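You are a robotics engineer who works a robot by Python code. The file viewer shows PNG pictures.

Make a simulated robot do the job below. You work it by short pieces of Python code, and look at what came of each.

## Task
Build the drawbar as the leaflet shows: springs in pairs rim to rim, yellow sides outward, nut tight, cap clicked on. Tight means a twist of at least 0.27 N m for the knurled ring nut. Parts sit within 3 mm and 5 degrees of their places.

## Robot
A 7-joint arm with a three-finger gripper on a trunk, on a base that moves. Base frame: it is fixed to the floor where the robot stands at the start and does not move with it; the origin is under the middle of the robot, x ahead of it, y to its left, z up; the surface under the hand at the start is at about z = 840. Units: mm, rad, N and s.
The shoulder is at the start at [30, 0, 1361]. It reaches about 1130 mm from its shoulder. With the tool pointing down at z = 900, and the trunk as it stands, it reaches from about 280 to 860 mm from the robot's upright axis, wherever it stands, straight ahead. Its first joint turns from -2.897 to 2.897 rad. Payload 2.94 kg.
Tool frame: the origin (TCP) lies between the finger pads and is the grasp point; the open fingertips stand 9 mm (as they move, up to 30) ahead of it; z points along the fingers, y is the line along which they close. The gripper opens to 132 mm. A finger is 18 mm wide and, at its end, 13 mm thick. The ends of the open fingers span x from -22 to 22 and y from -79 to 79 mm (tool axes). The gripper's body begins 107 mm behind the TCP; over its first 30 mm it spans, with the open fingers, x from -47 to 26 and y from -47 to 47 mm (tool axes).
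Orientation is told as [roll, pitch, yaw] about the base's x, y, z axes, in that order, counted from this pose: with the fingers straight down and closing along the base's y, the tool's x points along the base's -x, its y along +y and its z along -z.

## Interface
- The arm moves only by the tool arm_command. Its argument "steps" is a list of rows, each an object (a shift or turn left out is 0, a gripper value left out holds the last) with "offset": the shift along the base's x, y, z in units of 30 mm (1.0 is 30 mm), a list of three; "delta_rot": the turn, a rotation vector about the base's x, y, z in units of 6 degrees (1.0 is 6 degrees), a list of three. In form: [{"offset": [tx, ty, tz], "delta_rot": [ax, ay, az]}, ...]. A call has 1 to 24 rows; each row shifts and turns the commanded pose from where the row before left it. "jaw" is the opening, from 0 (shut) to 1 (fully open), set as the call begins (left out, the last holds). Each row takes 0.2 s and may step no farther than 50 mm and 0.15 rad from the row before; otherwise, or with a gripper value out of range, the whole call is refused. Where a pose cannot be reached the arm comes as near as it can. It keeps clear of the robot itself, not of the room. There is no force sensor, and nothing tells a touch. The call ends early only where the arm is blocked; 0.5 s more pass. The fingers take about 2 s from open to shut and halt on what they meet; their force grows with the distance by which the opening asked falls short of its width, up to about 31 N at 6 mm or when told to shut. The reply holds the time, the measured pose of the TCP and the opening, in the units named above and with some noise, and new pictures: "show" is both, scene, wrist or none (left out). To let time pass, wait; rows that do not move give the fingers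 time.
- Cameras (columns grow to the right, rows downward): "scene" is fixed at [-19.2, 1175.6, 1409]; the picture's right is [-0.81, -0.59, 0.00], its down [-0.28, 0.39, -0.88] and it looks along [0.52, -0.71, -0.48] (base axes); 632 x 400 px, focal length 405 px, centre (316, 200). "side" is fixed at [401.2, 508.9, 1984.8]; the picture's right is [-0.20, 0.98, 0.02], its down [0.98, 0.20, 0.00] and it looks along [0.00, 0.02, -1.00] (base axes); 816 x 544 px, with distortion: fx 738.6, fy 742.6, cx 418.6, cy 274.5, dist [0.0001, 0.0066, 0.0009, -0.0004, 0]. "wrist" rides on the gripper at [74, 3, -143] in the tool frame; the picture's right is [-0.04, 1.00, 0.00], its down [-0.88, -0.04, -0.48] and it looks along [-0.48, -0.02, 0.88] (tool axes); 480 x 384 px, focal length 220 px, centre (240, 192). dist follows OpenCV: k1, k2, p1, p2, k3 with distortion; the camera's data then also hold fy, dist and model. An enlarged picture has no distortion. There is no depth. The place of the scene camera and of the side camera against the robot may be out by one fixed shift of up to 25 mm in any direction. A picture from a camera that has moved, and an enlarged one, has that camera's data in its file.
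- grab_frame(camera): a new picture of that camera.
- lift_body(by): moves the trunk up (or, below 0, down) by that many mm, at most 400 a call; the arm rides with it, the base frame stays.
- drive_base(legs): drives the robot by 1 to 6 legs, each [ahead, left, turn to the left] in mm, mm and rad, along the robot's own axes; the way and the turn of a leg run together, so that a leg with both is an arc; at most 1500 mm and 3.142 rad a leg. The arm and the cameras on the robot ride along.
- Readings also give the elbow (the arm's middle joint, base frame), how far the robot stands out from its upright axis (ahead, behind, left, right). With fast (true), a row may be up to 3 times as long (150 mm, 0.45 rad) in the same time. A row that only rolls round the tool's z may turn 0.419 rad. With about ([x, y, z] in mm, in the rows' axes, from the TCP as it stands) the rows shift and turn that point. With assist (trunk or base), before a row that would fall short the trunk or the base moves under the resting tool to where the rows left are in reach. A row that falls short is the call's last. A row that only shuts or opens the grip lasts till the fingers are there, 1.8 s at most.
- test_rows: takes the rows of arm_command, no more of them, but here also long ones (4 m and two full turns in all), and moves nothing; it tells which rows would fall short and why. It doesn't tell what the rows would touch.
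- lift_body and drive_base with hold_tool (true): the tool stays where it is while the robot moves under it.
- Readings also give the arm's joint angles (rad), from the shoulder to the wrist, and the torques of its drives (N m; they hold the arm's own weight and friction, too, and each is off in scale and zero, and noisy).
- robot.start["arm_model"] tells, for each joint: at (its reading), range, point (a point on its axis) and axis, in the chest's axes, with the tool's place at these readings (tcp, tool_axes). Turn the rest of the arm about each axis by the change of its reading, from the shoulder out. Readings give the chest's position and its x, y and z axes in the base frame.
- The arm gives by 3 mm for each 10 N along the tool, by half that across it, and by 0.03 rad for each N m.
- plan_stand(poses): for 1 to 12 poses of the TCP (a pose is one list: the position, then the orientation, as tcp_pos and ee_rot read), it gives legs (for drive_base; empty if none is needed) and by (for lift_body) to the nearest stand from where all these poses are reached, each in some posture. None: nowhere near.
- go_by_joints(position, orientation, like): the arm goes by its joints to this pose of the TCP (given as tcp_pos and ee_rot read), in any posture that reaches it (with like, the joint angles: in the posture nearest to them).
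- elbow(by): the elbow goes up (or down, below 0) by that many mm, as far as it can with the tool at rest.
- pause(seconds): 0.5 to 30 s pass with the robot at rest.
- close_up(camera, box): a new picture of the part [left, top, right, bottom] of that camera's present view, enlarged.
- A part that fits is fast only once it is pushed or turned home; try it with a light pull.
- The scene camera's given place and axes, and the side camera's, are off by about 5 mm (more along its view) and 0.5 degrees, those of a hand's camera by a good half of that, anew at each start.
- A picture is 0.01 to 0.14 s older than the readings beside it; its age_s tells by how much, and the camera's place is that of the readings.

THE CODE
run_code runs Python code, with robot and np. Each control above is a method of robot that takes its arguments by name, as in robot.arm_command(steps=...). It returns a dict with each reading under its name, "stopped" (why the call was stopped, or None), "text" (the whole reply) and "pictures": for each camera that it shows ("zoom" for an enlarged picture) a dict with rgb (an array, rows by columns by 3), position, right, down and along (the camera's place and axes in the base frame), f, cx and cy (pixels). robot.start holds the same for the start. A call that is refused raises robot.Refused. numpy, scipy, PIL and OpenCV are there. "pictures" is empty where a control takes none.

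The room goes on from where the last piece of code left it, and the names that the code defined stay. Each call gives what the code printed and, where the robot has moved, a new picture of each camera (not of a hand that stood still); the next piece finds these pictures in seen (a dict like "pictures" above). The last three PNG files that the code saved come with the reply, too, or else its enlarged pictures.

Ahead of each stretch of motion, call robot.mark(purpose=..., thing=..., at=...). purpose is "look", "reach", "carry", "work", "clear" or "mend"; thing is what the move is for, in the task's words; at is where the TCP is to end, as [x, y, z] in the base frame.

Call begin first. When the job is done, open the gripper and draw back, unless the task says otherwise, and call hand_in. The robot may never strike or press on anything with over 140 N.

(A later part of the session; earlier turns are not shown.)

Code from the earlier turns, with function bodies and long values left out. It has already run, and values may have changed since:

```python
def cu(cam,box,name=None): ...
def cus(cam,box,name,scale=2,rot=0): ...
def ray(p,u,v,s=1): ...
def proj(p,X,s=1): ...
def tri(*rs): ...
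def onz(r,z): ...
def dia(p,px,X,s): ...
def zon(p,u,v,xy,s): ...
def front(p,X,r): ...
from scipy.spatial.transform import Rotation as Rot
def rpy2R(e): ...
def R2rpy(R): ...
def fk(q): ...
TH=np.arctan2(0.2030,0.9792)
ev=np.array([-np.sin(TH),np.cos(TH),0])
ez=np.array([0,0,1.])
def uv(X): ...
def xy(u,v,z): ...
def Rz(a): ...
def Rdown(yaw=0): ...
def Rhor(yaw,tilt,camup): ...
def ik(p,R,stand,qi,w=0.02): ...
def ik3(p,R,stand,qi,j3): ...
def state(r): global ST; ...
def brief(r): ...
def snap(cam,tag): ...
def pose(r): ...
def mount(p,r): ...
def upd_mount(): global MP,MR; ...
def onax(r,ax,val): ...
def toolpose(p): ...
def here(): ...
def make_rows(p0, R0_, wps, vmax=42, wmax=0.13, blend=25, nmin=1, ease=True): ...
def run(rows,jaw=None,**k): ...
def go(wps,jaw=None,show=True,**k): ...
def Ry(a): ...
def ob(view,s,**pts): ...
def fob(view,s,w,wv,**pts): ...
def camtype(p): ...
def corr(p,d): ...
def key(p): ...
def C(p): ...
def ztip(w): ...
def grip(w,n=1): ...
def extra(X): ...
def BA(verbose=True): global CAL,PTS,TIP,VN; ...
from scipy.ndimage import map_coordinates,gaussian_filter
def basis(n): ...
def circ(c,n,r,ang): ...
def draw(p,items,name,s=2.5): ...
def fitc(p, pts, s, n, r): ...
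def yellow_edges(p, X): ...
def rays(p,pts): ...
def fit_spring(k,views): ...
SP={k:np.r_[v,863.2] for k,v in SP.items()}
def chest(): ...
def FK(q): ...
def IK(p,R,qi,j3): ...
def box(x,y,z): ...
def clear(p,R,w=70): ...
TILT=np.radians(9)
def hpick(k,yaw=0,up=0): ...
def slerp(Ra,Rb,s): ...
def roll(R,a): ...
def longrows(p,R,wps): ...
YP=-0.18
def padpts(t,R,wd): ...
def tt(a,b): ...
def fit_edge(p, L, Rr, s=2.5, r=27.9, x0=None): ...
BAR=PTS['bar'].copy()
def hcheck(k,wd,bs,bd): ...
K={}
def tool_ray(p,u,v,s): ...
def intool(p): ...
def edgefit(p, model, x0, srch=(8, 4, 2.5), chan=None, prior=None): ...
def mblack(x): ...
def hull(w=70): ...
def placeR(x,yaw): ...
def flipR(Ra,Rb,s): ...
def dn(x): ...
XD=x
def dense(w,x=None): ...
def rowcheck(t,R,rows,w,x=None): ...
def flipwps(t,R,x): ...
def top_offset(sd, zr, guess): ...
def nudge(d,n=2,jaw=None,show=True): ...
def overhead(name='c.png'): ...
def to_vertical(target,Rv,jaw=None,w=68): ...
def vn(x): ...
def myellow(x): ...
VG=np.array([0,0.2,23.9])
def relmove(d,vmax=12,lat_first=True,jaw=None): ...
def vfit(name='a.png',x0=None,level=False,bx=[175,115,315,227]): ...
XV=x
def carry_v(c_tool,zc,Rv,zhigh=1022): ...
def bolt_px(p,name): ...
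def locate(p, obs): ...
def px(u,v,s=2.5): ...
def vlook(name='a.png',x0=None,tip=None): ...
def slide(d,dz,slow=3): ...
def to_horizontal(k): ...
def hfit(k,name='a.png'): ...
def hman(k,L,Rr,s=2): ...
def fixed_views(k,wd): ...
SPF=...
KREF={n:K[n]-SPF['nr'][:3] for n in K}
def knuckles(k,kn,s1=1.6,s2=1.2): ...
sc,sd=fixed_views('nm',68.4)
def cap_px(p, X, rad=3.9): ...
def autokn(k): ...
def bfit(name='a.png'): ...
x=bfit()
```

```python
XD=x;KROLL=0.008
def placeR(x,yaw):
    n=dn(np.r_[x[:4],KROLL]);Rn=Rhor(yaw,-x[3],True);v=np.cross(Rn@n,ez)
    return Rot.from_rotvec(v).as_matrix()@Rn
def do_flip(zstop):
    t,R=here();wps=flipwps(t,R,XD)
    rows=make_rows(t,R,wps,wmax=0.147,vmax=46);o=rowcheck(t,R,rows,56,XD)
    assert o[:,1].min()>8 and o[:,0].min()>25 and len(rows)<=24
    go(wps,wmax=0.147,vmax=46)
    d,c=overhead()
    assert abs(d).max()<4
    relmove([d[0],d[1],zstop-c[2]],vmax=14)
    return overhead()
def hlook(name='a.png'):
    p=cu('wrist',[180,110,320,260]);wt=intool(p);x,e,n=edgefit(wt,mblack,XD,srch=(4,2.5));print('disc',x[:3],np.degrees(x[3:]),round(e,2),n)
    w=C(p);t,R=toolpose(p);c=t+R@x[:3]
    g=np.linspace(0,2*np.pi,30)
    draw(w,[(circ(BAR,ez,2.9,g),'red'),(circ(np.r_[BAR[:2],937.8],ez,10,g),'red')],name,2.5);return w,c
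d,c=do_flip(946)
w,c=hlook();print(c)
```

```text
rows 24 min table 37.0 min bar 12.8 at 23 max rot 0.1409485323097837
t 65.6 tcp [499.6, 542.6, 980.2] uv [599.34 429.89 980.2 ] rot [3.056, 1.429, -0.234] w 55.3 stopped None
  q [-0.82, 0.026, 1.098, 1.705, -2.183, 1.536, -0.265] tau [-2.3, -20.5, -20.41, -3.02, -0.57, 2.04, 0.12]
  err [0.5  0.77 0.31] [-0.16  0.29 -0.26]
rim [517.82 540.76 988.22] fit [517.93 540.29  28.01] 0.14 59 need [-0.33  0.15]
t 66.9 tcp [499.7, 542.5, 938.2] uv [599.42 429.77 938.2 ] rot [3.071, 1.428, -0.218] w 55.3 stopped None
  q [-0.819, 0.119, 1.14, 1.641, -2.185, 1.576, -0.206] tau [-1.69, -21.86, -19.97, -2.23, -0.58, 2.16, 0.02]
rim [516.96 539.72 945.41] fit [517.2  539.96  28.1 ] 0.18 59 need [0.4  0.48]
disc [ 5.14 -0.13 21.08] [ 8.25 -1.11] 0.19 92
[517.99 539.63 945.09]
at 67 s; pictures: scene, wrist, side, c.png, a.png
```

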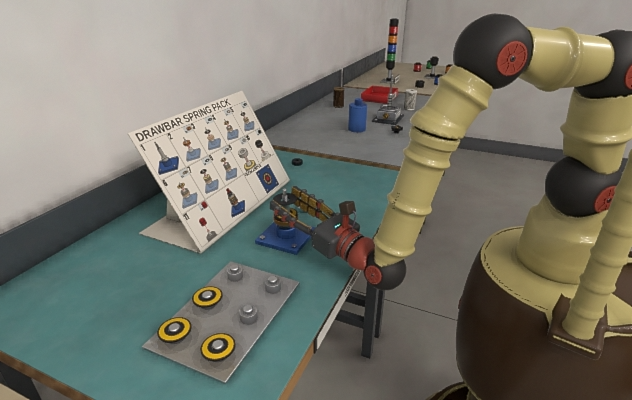

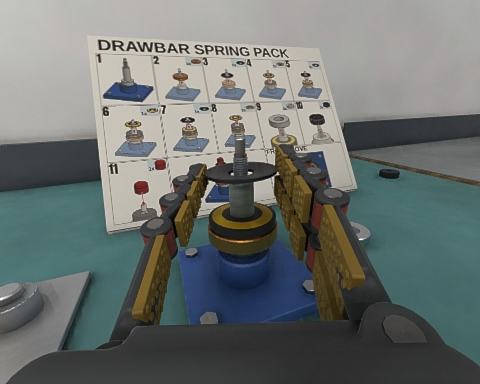

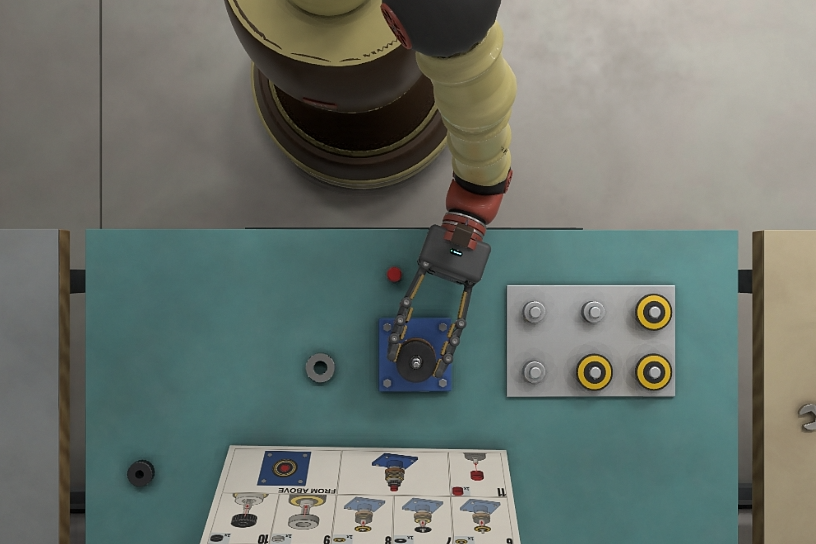

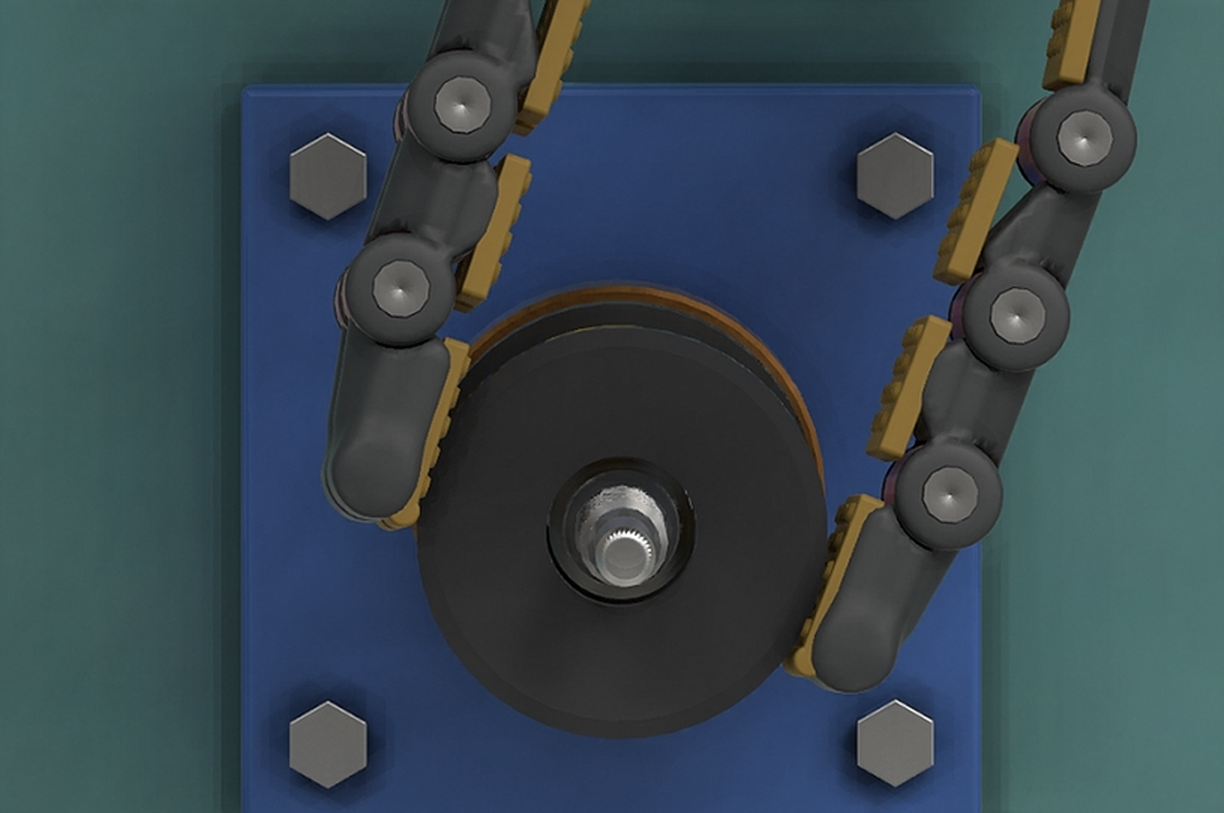

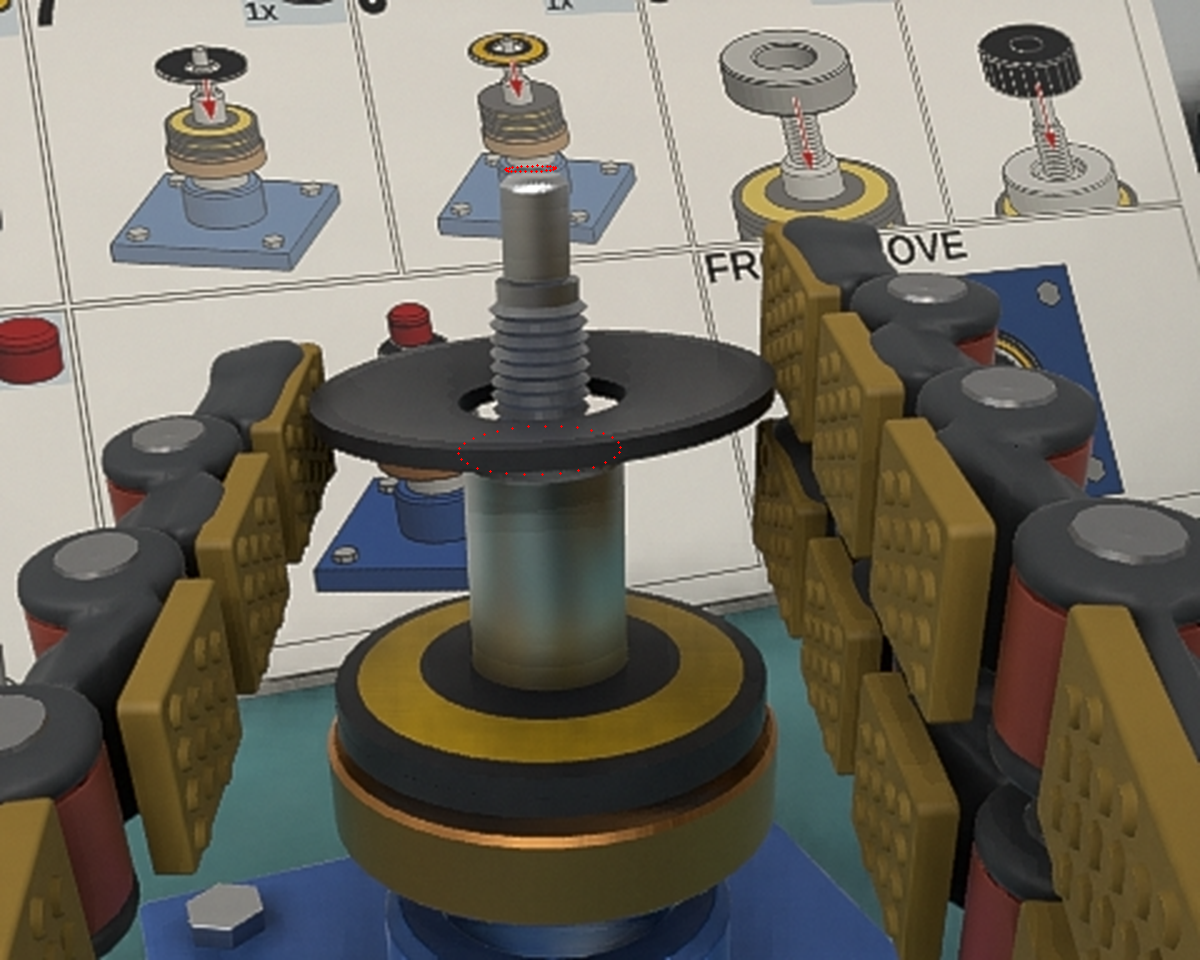

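```python
nudge([0.4,0.3,-9.5],4)
w,c=hlook();print(c)
```

```text
t 68.1 tcp [498.9, 543.6, 928.8] uv [598.86 431.01 928.8 ] rot [3.069, 1.427, -0.218] w 55.3 stopped None
  q [-0.819, 0.14, 1.148, 1.627, -2.185, 1.585, -0.194] tau [-2.7, -20.22, -17.99, -1.25, -0.06, 2.33, 0.09]
disc [ 5.34 -0.14 20.59] [ 7.32 -1.16] 0.17 93
[518.01 539.93 935.63]
at 68 s; pictures: scene, wrist, side, a.png
```

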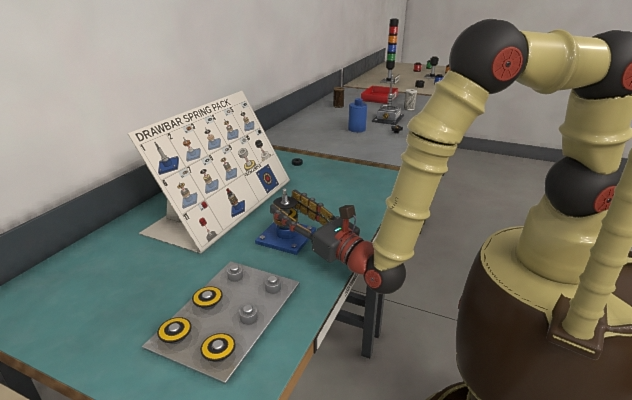

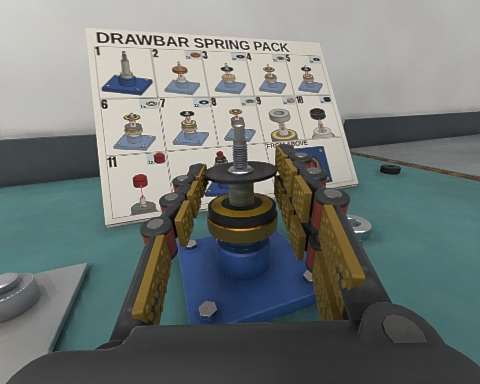

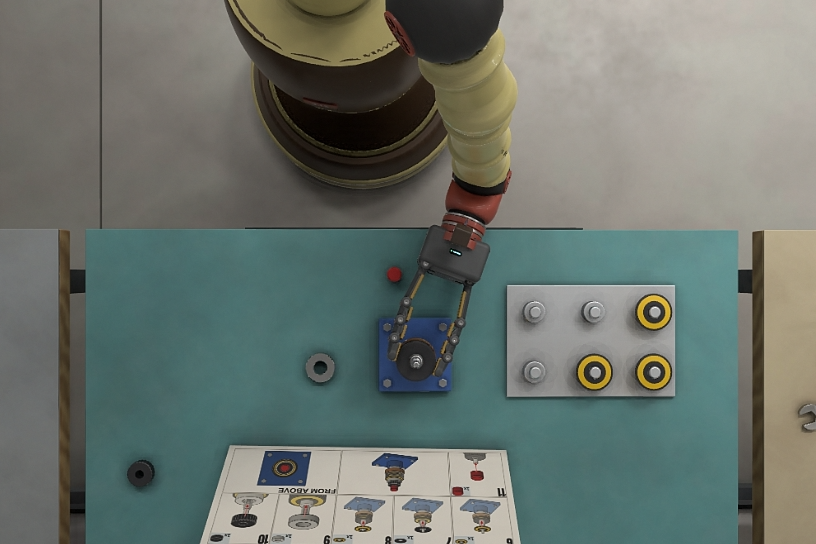

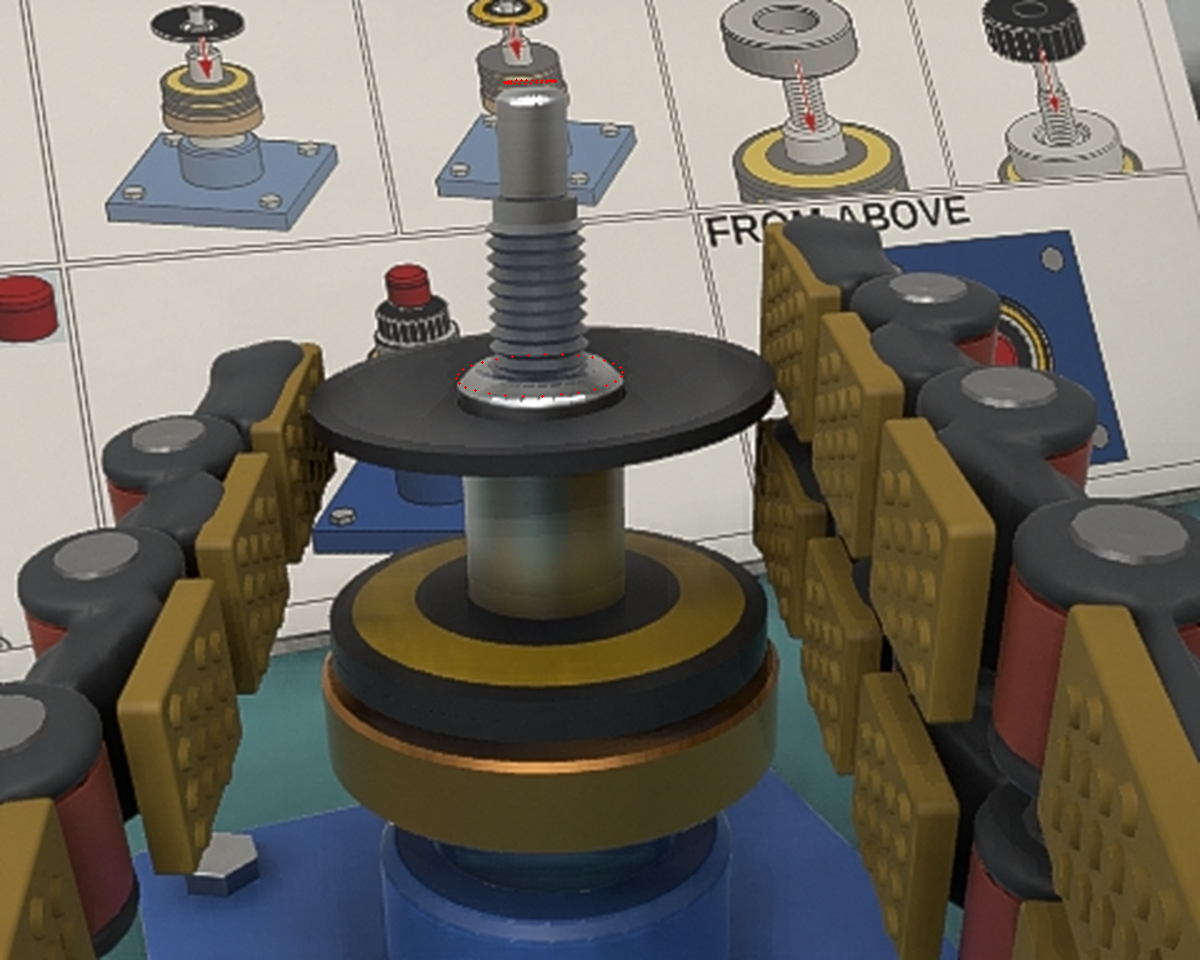

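```python
robot.mark(purpose='clear',thing='spring',at=[470,550,985])
grip(68)
cus('wrist',[180,150,320,275],'b.png',1.6)
def reach_v(k,yaw):
    t,R,wps,rows,o=to_vertical(np.r_[SP[k][:2],912],Ry(yaw))
    assert o[:,1].min()>15 and o[:,0].min()>15 and len(rows)<=24
    robot.mark(purpose='reach',thing='spring',at=[*SP[k][:2],888])
    go(wps,wmax=0.14,vmax=44)
    t,R=here();return vfit('a.png',x0=np.r_[R.T@(SP[k]-t),0,0],level=True)
def vfit(name='a.png',x0=None,level=False,bx=[175,115,315,227]):
    p=cu('wrist',bx);wt=intool(p);t,R=toolpose(p);up=R.T@ez
    im=p['rgb'].astype(float);y=np.clip(im[...,1]-im[...,2],0,255)
    q=dict(wt);q['rgb']=np.stack([y,y,y],-1)
    a=[np.arcsin(up[0]),np.arcsin(up[1])]
    x,e,n=edgefit(q,lambda y:myellow(np.r_[y,a]),x0[:3],srch=(14,6,3));x=np.r_[x,a]
    if not level: x,e,n=edgefit(q,myellow,x,srch=(3,2.5))
    if name: draw(wt,[(P,'red') for P in myellow(x)],name,1.4)
    print('spring in tool',x[:3],np.degrees(x[3:]),round(e,2),n,'world',t+R@x[:3]);assert e<0.35 and n>100;return x,t,R,p
x,t,R,p=reach_v('fm',TH+0.25)
```

```text
t 68.8 tcp [496.5, 543.7, 929.1] uv [596.53 431.59 929.1 ] rot [3.061, 1.429, -0.228] w 67.6 stopped None
  q [-0.82, 0.14, 1.148, 1.628, -2.183, 1.585, -0.194] tau [-1.33, -20.31, -20.43, -2.37, -0.53, 2.04, 0.02]
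rows 23 min table 26.0 min bar 21.6 at 0 max rot 0.1343363655326829
t 73.9 tcp [489.2, 809.8, 914.1] uv [643.4  693.63 914.1 ] rot [-0.002, 0.005, 0.453] w 67.6 stopped None
  q [-0.777, 0.494, 0.656, 0.766, 0.0, 1.223, 0.332] tau [-1.94, -33.54, -26.96, -7.4, 0.18, -0.27, 0.05]
  err [4.46 1.34 1.73] [-0.26  0.22 -0.25]
spring in tool [ 2.52  0.52 49.88] [ 0.31 -0.13] 0.2 120 world [488.4  809.93 863.87]
at 74 s; pictures: scene, wrist, side, b.png, a.png
```

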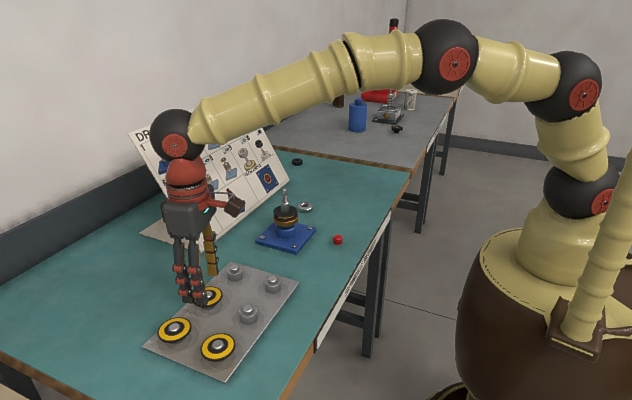

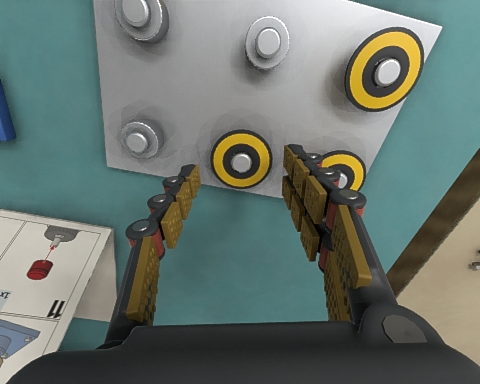

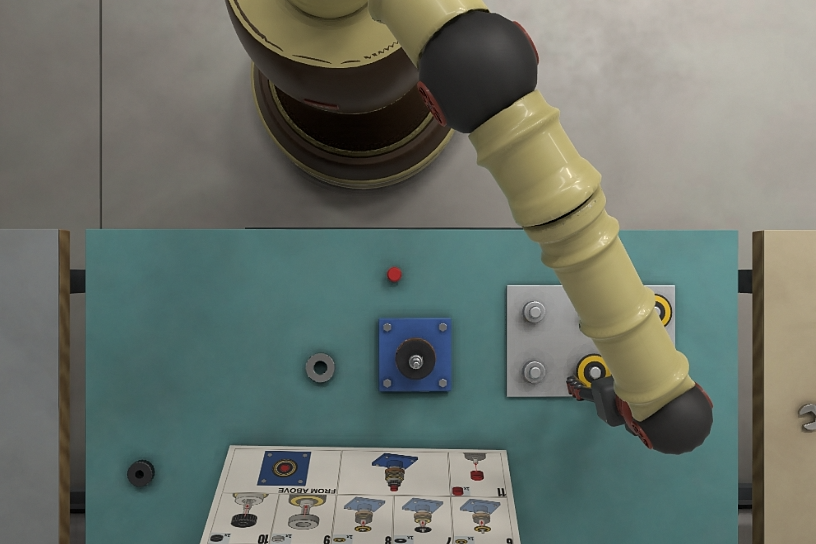

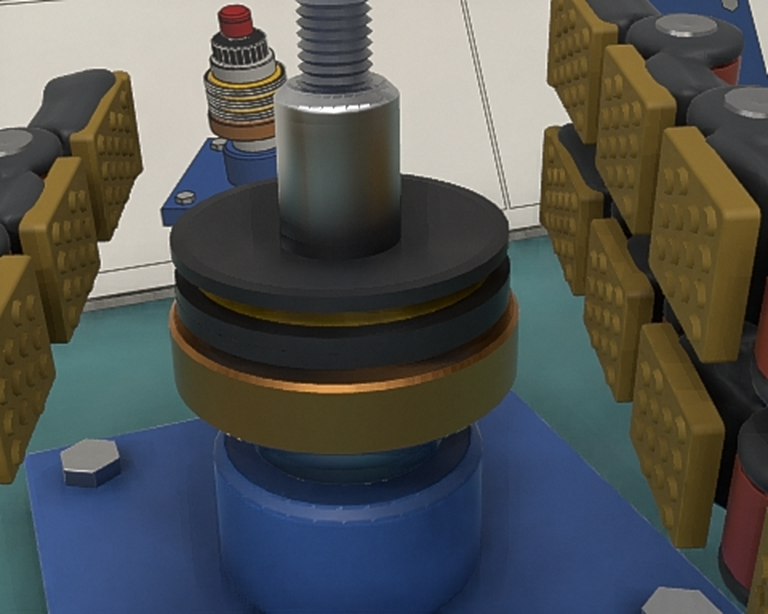

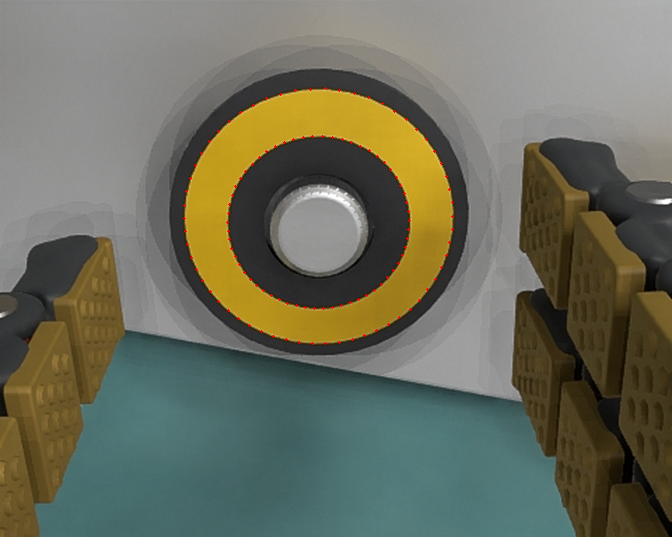

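```python
def pick_v(x,R):
    global XV
    relmove(R@(x[:3]-VG-[1.2,0,0]))
    x,t,R,p=vfit(None,x0=np.r_[VG,0,0],level=True)
    assert np.abs(x[:3]-VG).max()<2.5
    grip(52);assert 54<ST['gripper_width']<57
    x,t,R,p=vfit(None,x0=x);XV=x;assert abs(x[3:]).max()<0.05
def bring_v():
    robot.mark(purpose='carry',thing='spring',at=[517,540,945])
    t,R,wps=carry_v(XV[:3],980,Ry(TH))
    rows=make_rows(t,R,wps,vmax=38,blend=18);o=rowcheck(t,R,rows,56);assert o[:,1].min()>10
    go(wps,vmax=38,blend=18)
    d,c,p=vlook(None);assert abs(d).max()<5
    relmove([d[0]+1.7,d[1]+0.5,943.5-c[2]],vmax=14)
    return vlook()
pick_v(x,R)
d,c,p=bring_v()
```

```text
t 75.0 tcp [487.3, 810.5, 885.5] uv [641.68 694.71 885.5 ] rot [-0.002, 0.007, 0.452] w 67.6 stopped None
  q [-0.778, 0.506, 0.677, 0.778, 0.0, 1.18, 0.333] tau [-2.41, -34.29, -27.15, -7.42, 0.1, -0.27, 0.19]
spring in tool [ 0.93 -0.52 22.69] [ 0.44 -0.09] 0.22 120 world [487.9  809.85 864.39]
t 76.3 tcp [489.2, 810.6, 886.2] uv [643.56 694.42 886.2 ] rot [-0.004, 0.009, 0.452] w 54.9 stopped None
  q [-0.778, 0.51, 0.675, 0.777, 0.0, 1.183, 0.333] tau [-1.93, -33.78, -26.4, -7.25, 0.21, -0.19, 0.12]
spring in tool [ 1.76  0.3  22.72] [ 0.59 -0.41] 0.24 120 world [486.75 810.4  864.18]
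rows 12 min table 23.0 min bar 17.1 at 10 max rot 0.028570233925545203
t 79.3 tcp [519.8, 538.5, 1003.8] uv [ 618.29  421.77 1003.8 ] rot [-0.004, 0.0, 0.21] w 54.9 stopped None
  q [-0.417, 0.042, 0.75, 1.155, -0.005, 1.187, 0.215] tau [-1.28, -24.65, -24.81, -7.17, 0.15, -0.25, 0.11]
  err [ 0.29 -2.04  1.13] [-0.26 -0.37  0.34]
spring in tool [ 1.77  0.33 22.7 ] [ 0.6 -0.4] 0.2 world [517.45 539.03 982.44] need [-0.16  1.02] tip px(2x) [495.72 502.47]
t 80.4 tcp [518.6, 540.9, 963.7] uv [617.6  424.36 963.7 ] rot [-0.004, 0.0, 0.21] w 54.9 stopped None
  q [-0.421, 0.061, 0.785, 1.176, -0.005, 1.112, 0.22] tau [-2.09, -25.74, -24.86, -6.89, 0.13, -0.32, 0.16]
spring in tool [ 1.77  0.32 22.7 ] [ 0.59 -0.4 ] 0.2 world [517.24 541.15 942.46] need [ 0.05 -1.1 ] tip px(2x) [480.35 639.25]
at 80 s; pictures: scene, wrist, side, a.png
```

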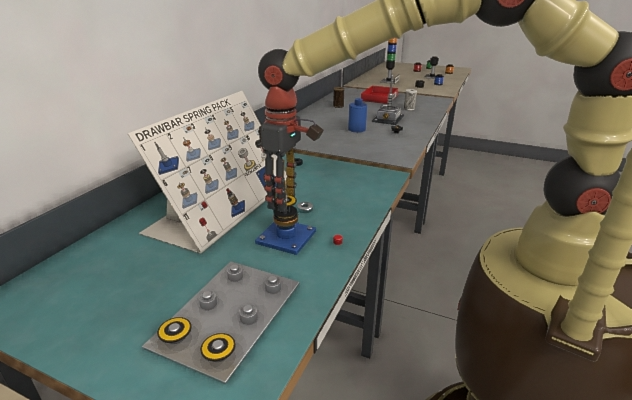

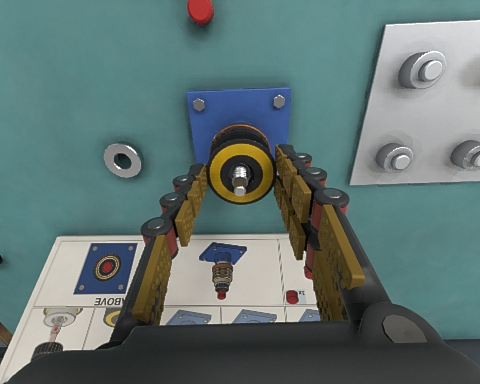

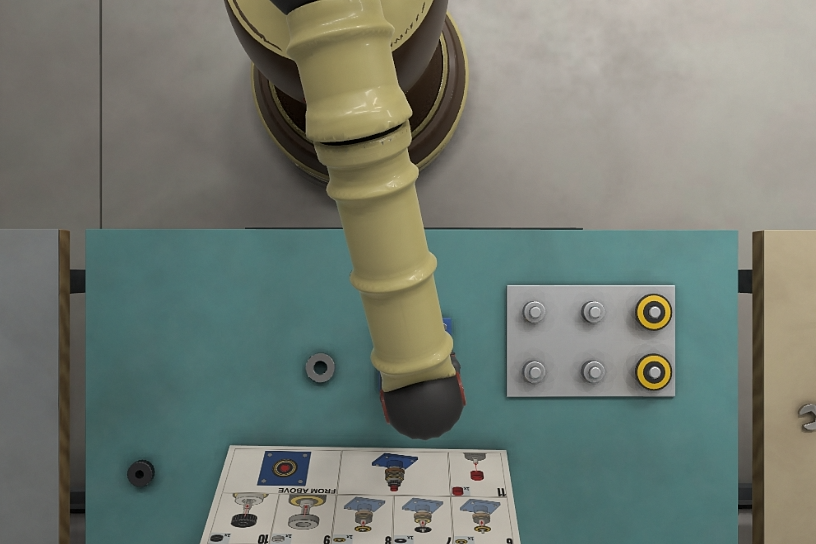

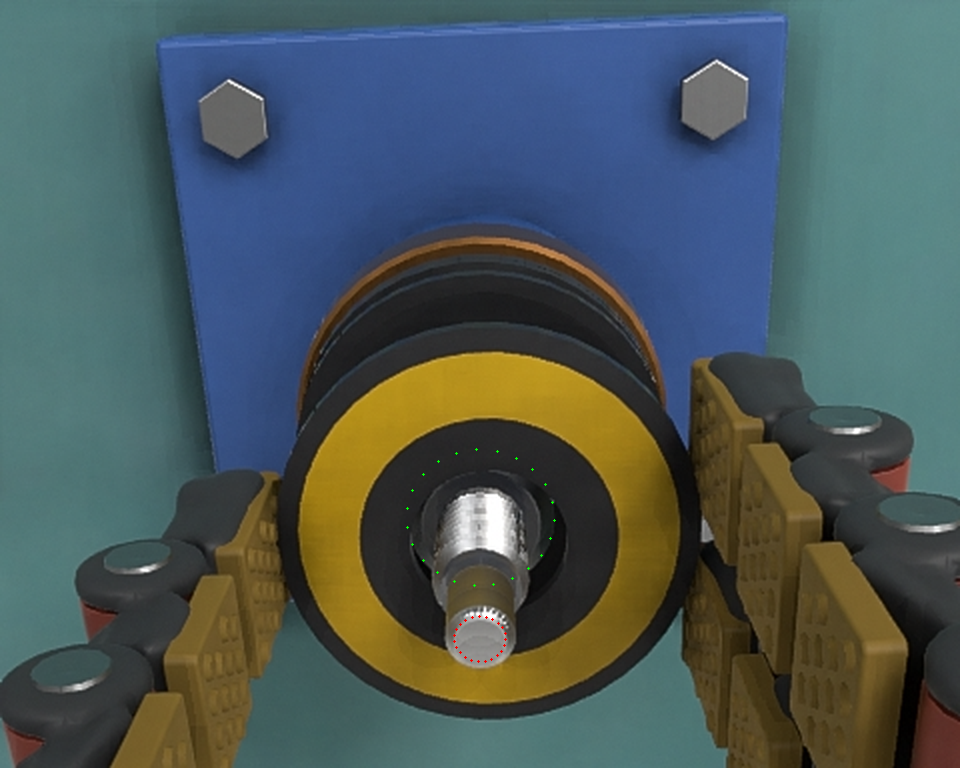

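```python
slide([0.3,-1.1],922.3-c[2])
d,c,p=vlook(None)
cus('scene',[255,185,325,245],'b.png',1.3);
```

```text
t 81.9 tcp [517.8, 538.9, 944.3] uv [616.41 422.57 944.3 ] rot [-0.003, 0.002, 0.21] w 54.9 stopped None
  q [-0.419, 0.073, 0.803, 1.183, -0.003, 1.079, 0.216] tau [-1.03, -25.91, -25.53, -7.49, -0.06, -0.72, 0.13]
spring in tool [ 1.79  0.34 22.65] [-1.14 -0.42] 0.2 world [517.66 540.12 922.12] need [-0.37 -0.07] tip px(2x) [491.17 733.78]
at 82 s; pictures: scene, wrist, side, b.png
```

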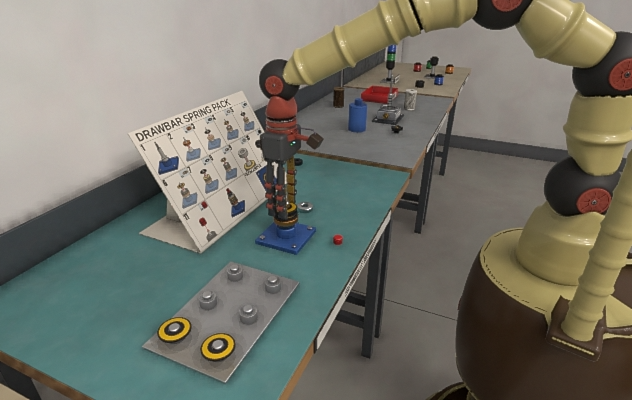

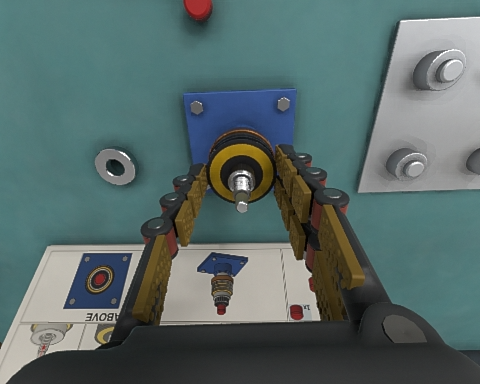

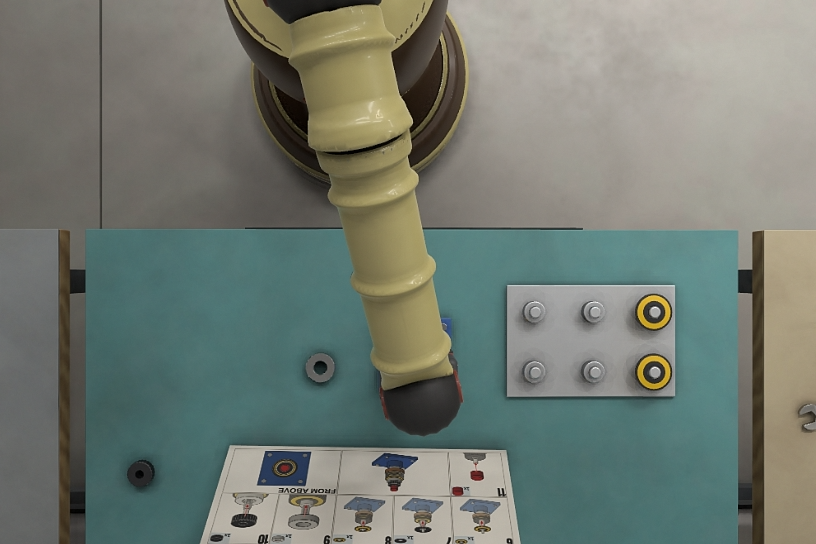

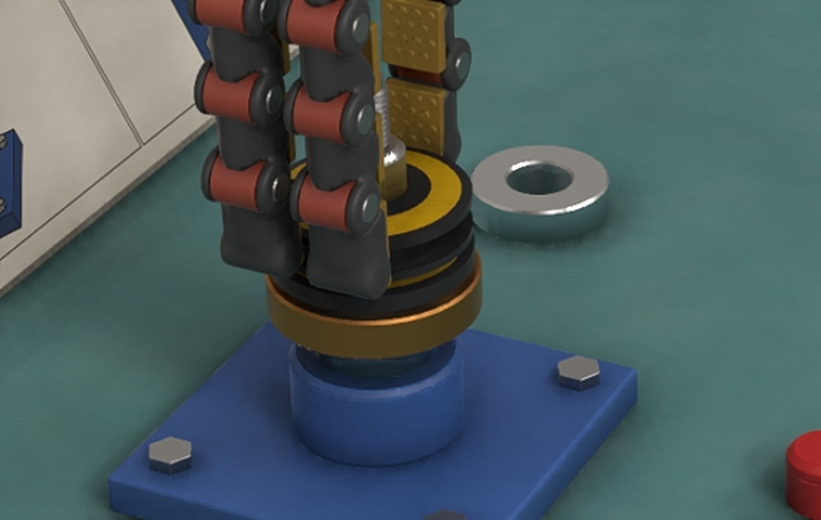

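```python
robot.mark(purpose='clear',thing='spring',at=[517,540,1010])
grip(68)
p1,R1=hpick('nl',YP,0);t,R=here()
wps=[(np.r_[t[:2],1014],R),(xy(588,t@ev+0.5*(p1@ev-t@ev),1022),slerp(R,R1,0.42)),(p1+[0,0,85],R1),(p1+[0,0,32],R1)]
rows=make_rows(t,R,wps,wmax=0.115,blend=10);o=rowcheck(t,R,rows,68)
assert o[:,1].min()>12 and o[:,0].min()>20 and len(rows)<=24
print(robot.test_rows(steps=rows)['text'])
robot.mark(purpose='reach',thing='spring',at=p1.tolist())
go(wps,wmax=0.115,blend=10)
def kn_check(k,up,show=True):
    global sc,sd
    X=SP[k]+[0,0,up];u=proj(C(robot.start['pictures']['scene']),X);v=proj(C(robot.start['pictures']['side']),X)
    sc=C(cu('scene',[int(u[0]-38),int(u[1]-33),int(u[0]+62),min(int(u[1]+40),400)]));sd=C(cu('side',[int(v[0]-45),int(v[1]-52),int(v[0]+75),int(v[1]+33)]))
    D=[];Xs=[]
    for n in('kB1','kB2','kT1','kT2'):
        X0=SPF[k][:3]+KREF[n]+[0,0,up];X,e=tri(ray(sc,*cap_px(sc,X0)),ray(sd,*cap_px(sd,X0)));D.append(X-X0);Xs.append(X);print(n,D[-1],round(e[0],2))
    if show: draw(sc,[(np.array(Xs),'cyan')],'a.png',1.4)
    d=np.median(D,0);print('off by',d);return d
d=kn_check('nl',32)
cus('wrist',[170,90,330,218],'b.png',2)
cus('scene',[255,180,325,245],'c.png',1.2);
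```

```text
t 83.0 tcp [520.9, 540.0, 943.3] uv [619.67 423.02 943.3 ] rot [-0.004, -0.002, 0.199] w 67.8 stopped None
  q [-0.419, 0.047, 0.862, 1.131, -0.005, 1.094, 0.227] tau [-2.21, -24.91, -24.61, -7.17, 0.01, -0.26, 0.16]
rows 17 min table 26.0 min bar 13.0 at 2 max rot 0.11333258829999455
every row is in reach
t 87.0 tcp [361.0, 877.0, 905.5] uv [531.51 785.46 905.5 ] rot [-0.038, -1.412, 0.063] w 67.8 stopped None
  q [-1.349, 0.182, 1.428, 0.73, -1.623, 1.292, 2.325] tau [-1.33, -27.04, -25.33, -5.59, -1.68, 1.34, 0.2]
  err [-2.6  -0.78 -0.44] [-0.29  0.07  0.05]
kB1 [-3.58 -2.98  1.25] 0.07
kB2 [-3.5  -2.7   1.55] 0.22
kT1 [-3.64 -2.95  1.38] 0.19
kT2 [-3.93 -2.64  1.87] 0.04
off by [-3.61 -2.83  1.47]
at 87 s; pictures: scene, wrist, side, a.png, b.png, c.png
```

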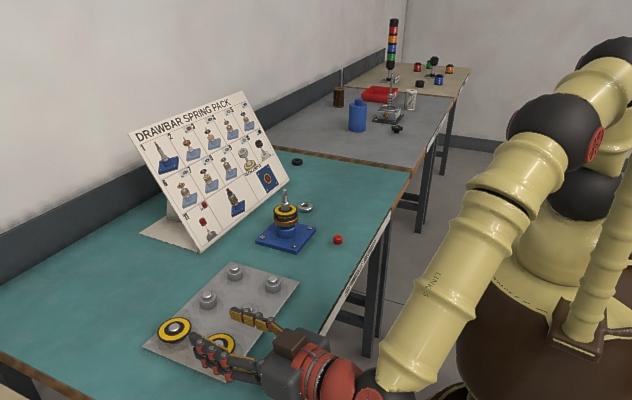

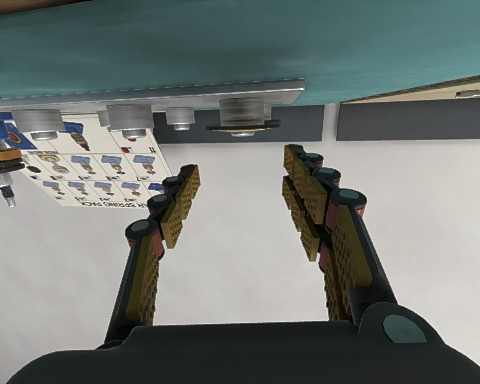

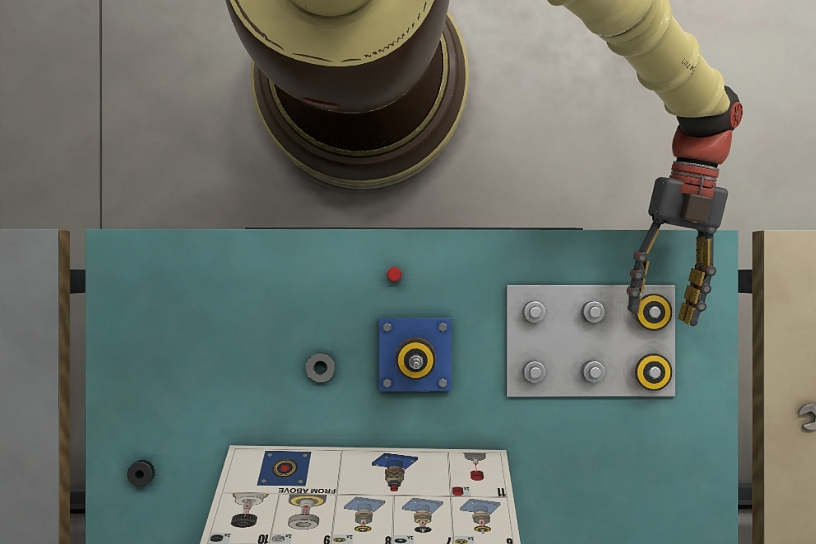

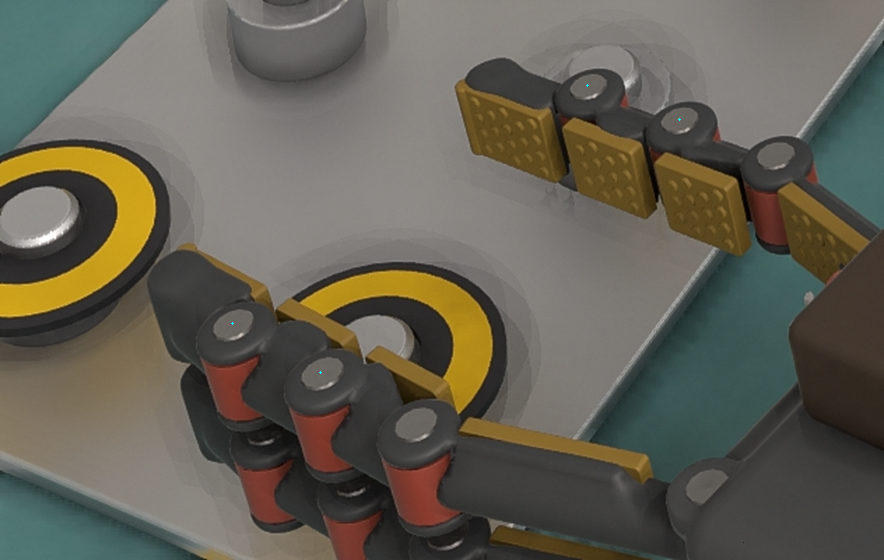

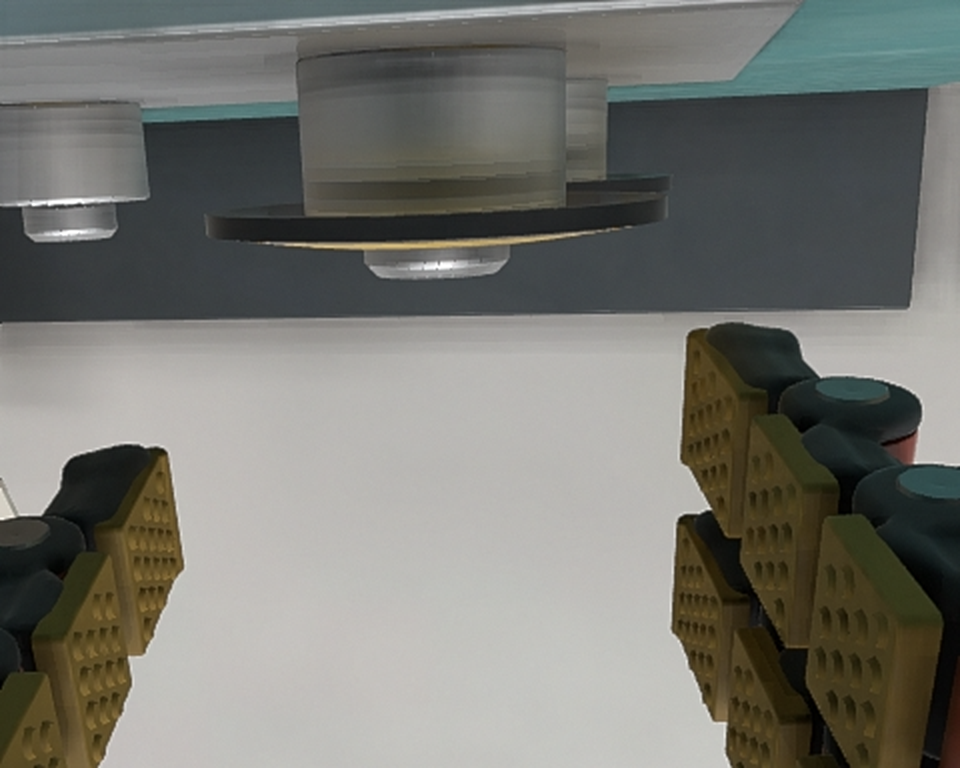

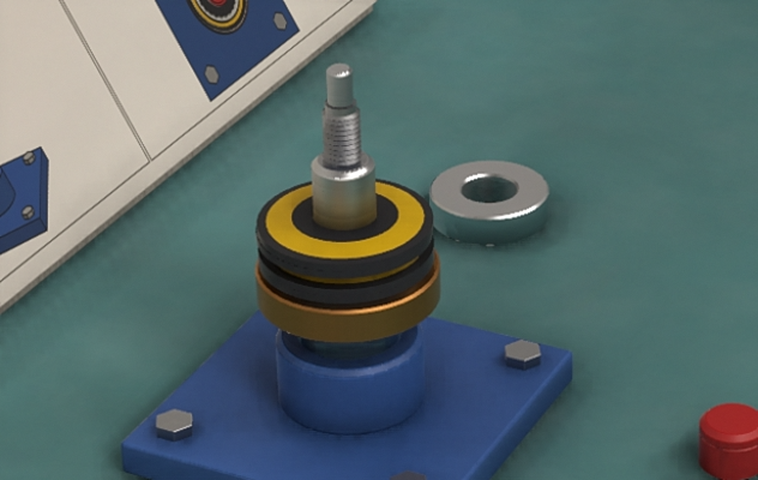

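```python
ct,t,R=hman('nl',(205,226.5),(668,208));dw=R@(ct-[6.3,0,19.5]);dk=-d-[0,0,32];print(dw,dk)
relmove(0.5*(dw+dk))
d=kn_check('nl',0)
```

```text
rim [379.86 881.16 863.64] [-0.79  1.74 -0.96] 0.04 tool [38.27  2.67 26.99]
[  2.29   2.56 -32.77] [  3.61   2.83 -33.47]
t 88.3 tcp [363.1, 879.2, 873.0] uv [534.01 787.19 873.  ] rot [-0.017, -1.418, 0.04] w 67.8 stopped None
  q [-1.346, 0.267, 1.424, 0.686, -1.641, 1.295, 2.37] tau [-2.04, -27.81, -24.3, -6.02, -1.81, 1.35, 0.21]
kB1 [-0.03  0.42  0.63] 0.06
kB2 [-0.03  0.55  0.74] 0.09
kT1 [-0.53  0.47  0.72] 0.08
kT2 [-0.23  0.68  0.64] 0.05
off by [-0.13  0.51  0.68]
at 88 s; pictures: scene, wrist, side, a.png
```

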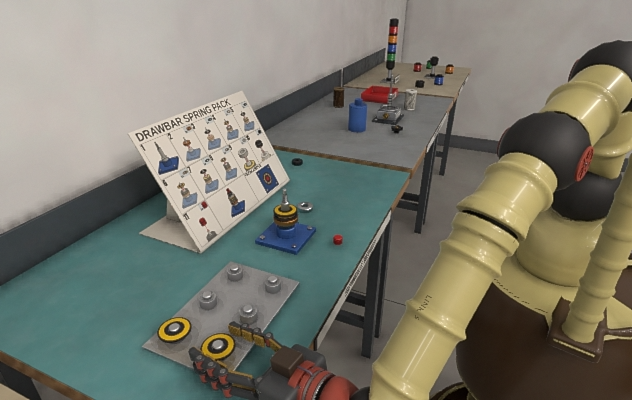

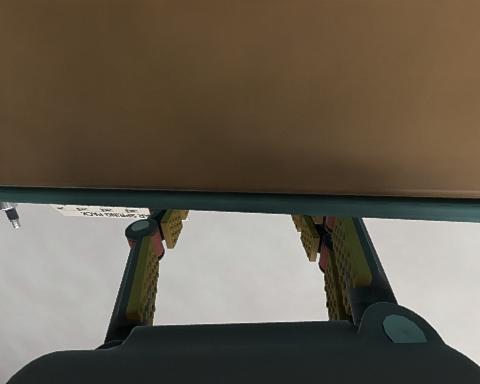

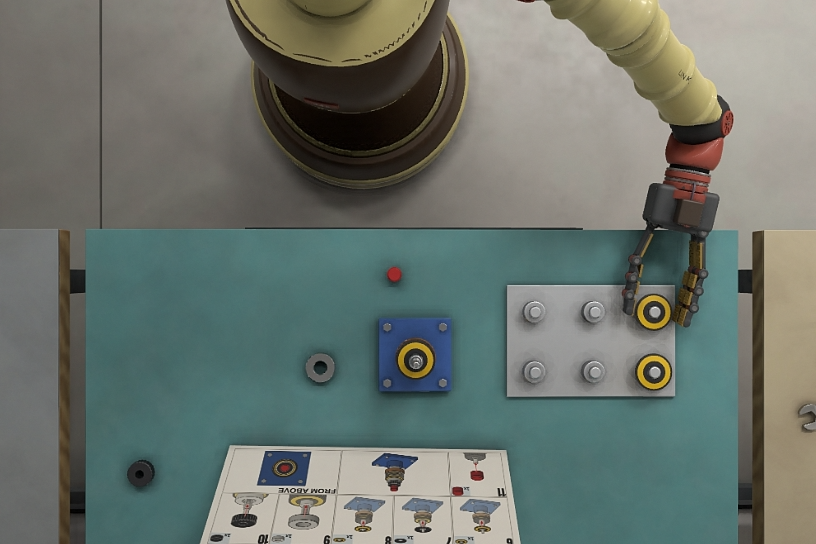

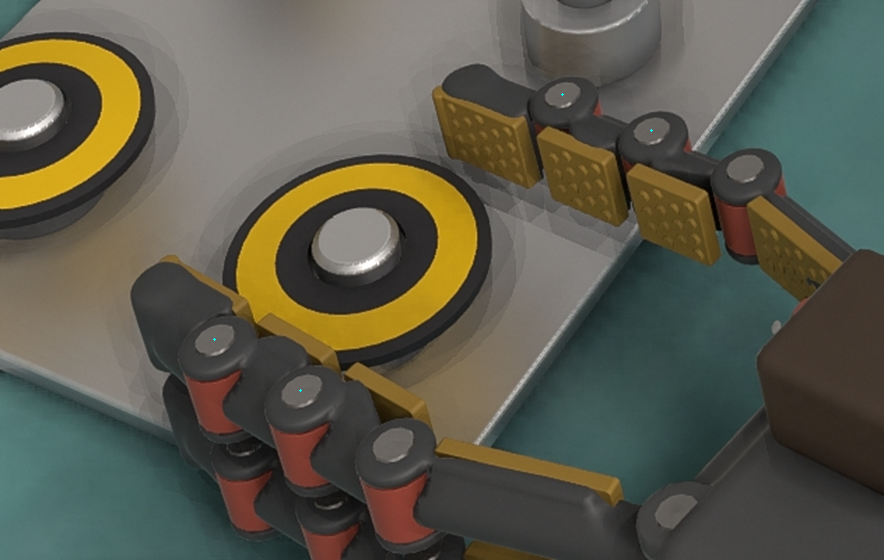

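```python
grip(52)
assert 54<ST['gripper_width']<57
robot.mark(purpose='carry',thing='spring',at=[500,545,930])
relmove([0,0,60],vmax=22,lat_first=False)
x=bfit()
```

```text
t 89.1 tcp [363.1, 879.0, 873.0] uv [533.97 786.99 873.  ] rot [-0.023, -1.418, 0.046] w 55.4 stopped None
  q [-1.346, 0.267, 1.422, 0.686, -1.641, 1.293, 2.368] tau [-1.67, -26.67, -24.34, -6.17, -1.63, 1.22, 0.09]
t 90.2 tcp [364.7, 878.8, 932.6] uv [535.5  786.47 932.6 ] rot [-0.028, -1.417, 0.052] w 55.4 stopped None
  q [-1.344, 0.145, 1.408, 0.749, -1.618, 1.286, 2.29] tau [-2.95, -27.27, -25.39, -6.13, -1.9, 1.44, 0.21]
disc [ 5.98 -0.06 19.44] [ 8.67 -0.17] 0.09 103
at 90 s; pictures: scene, wrist, side, a.png
```

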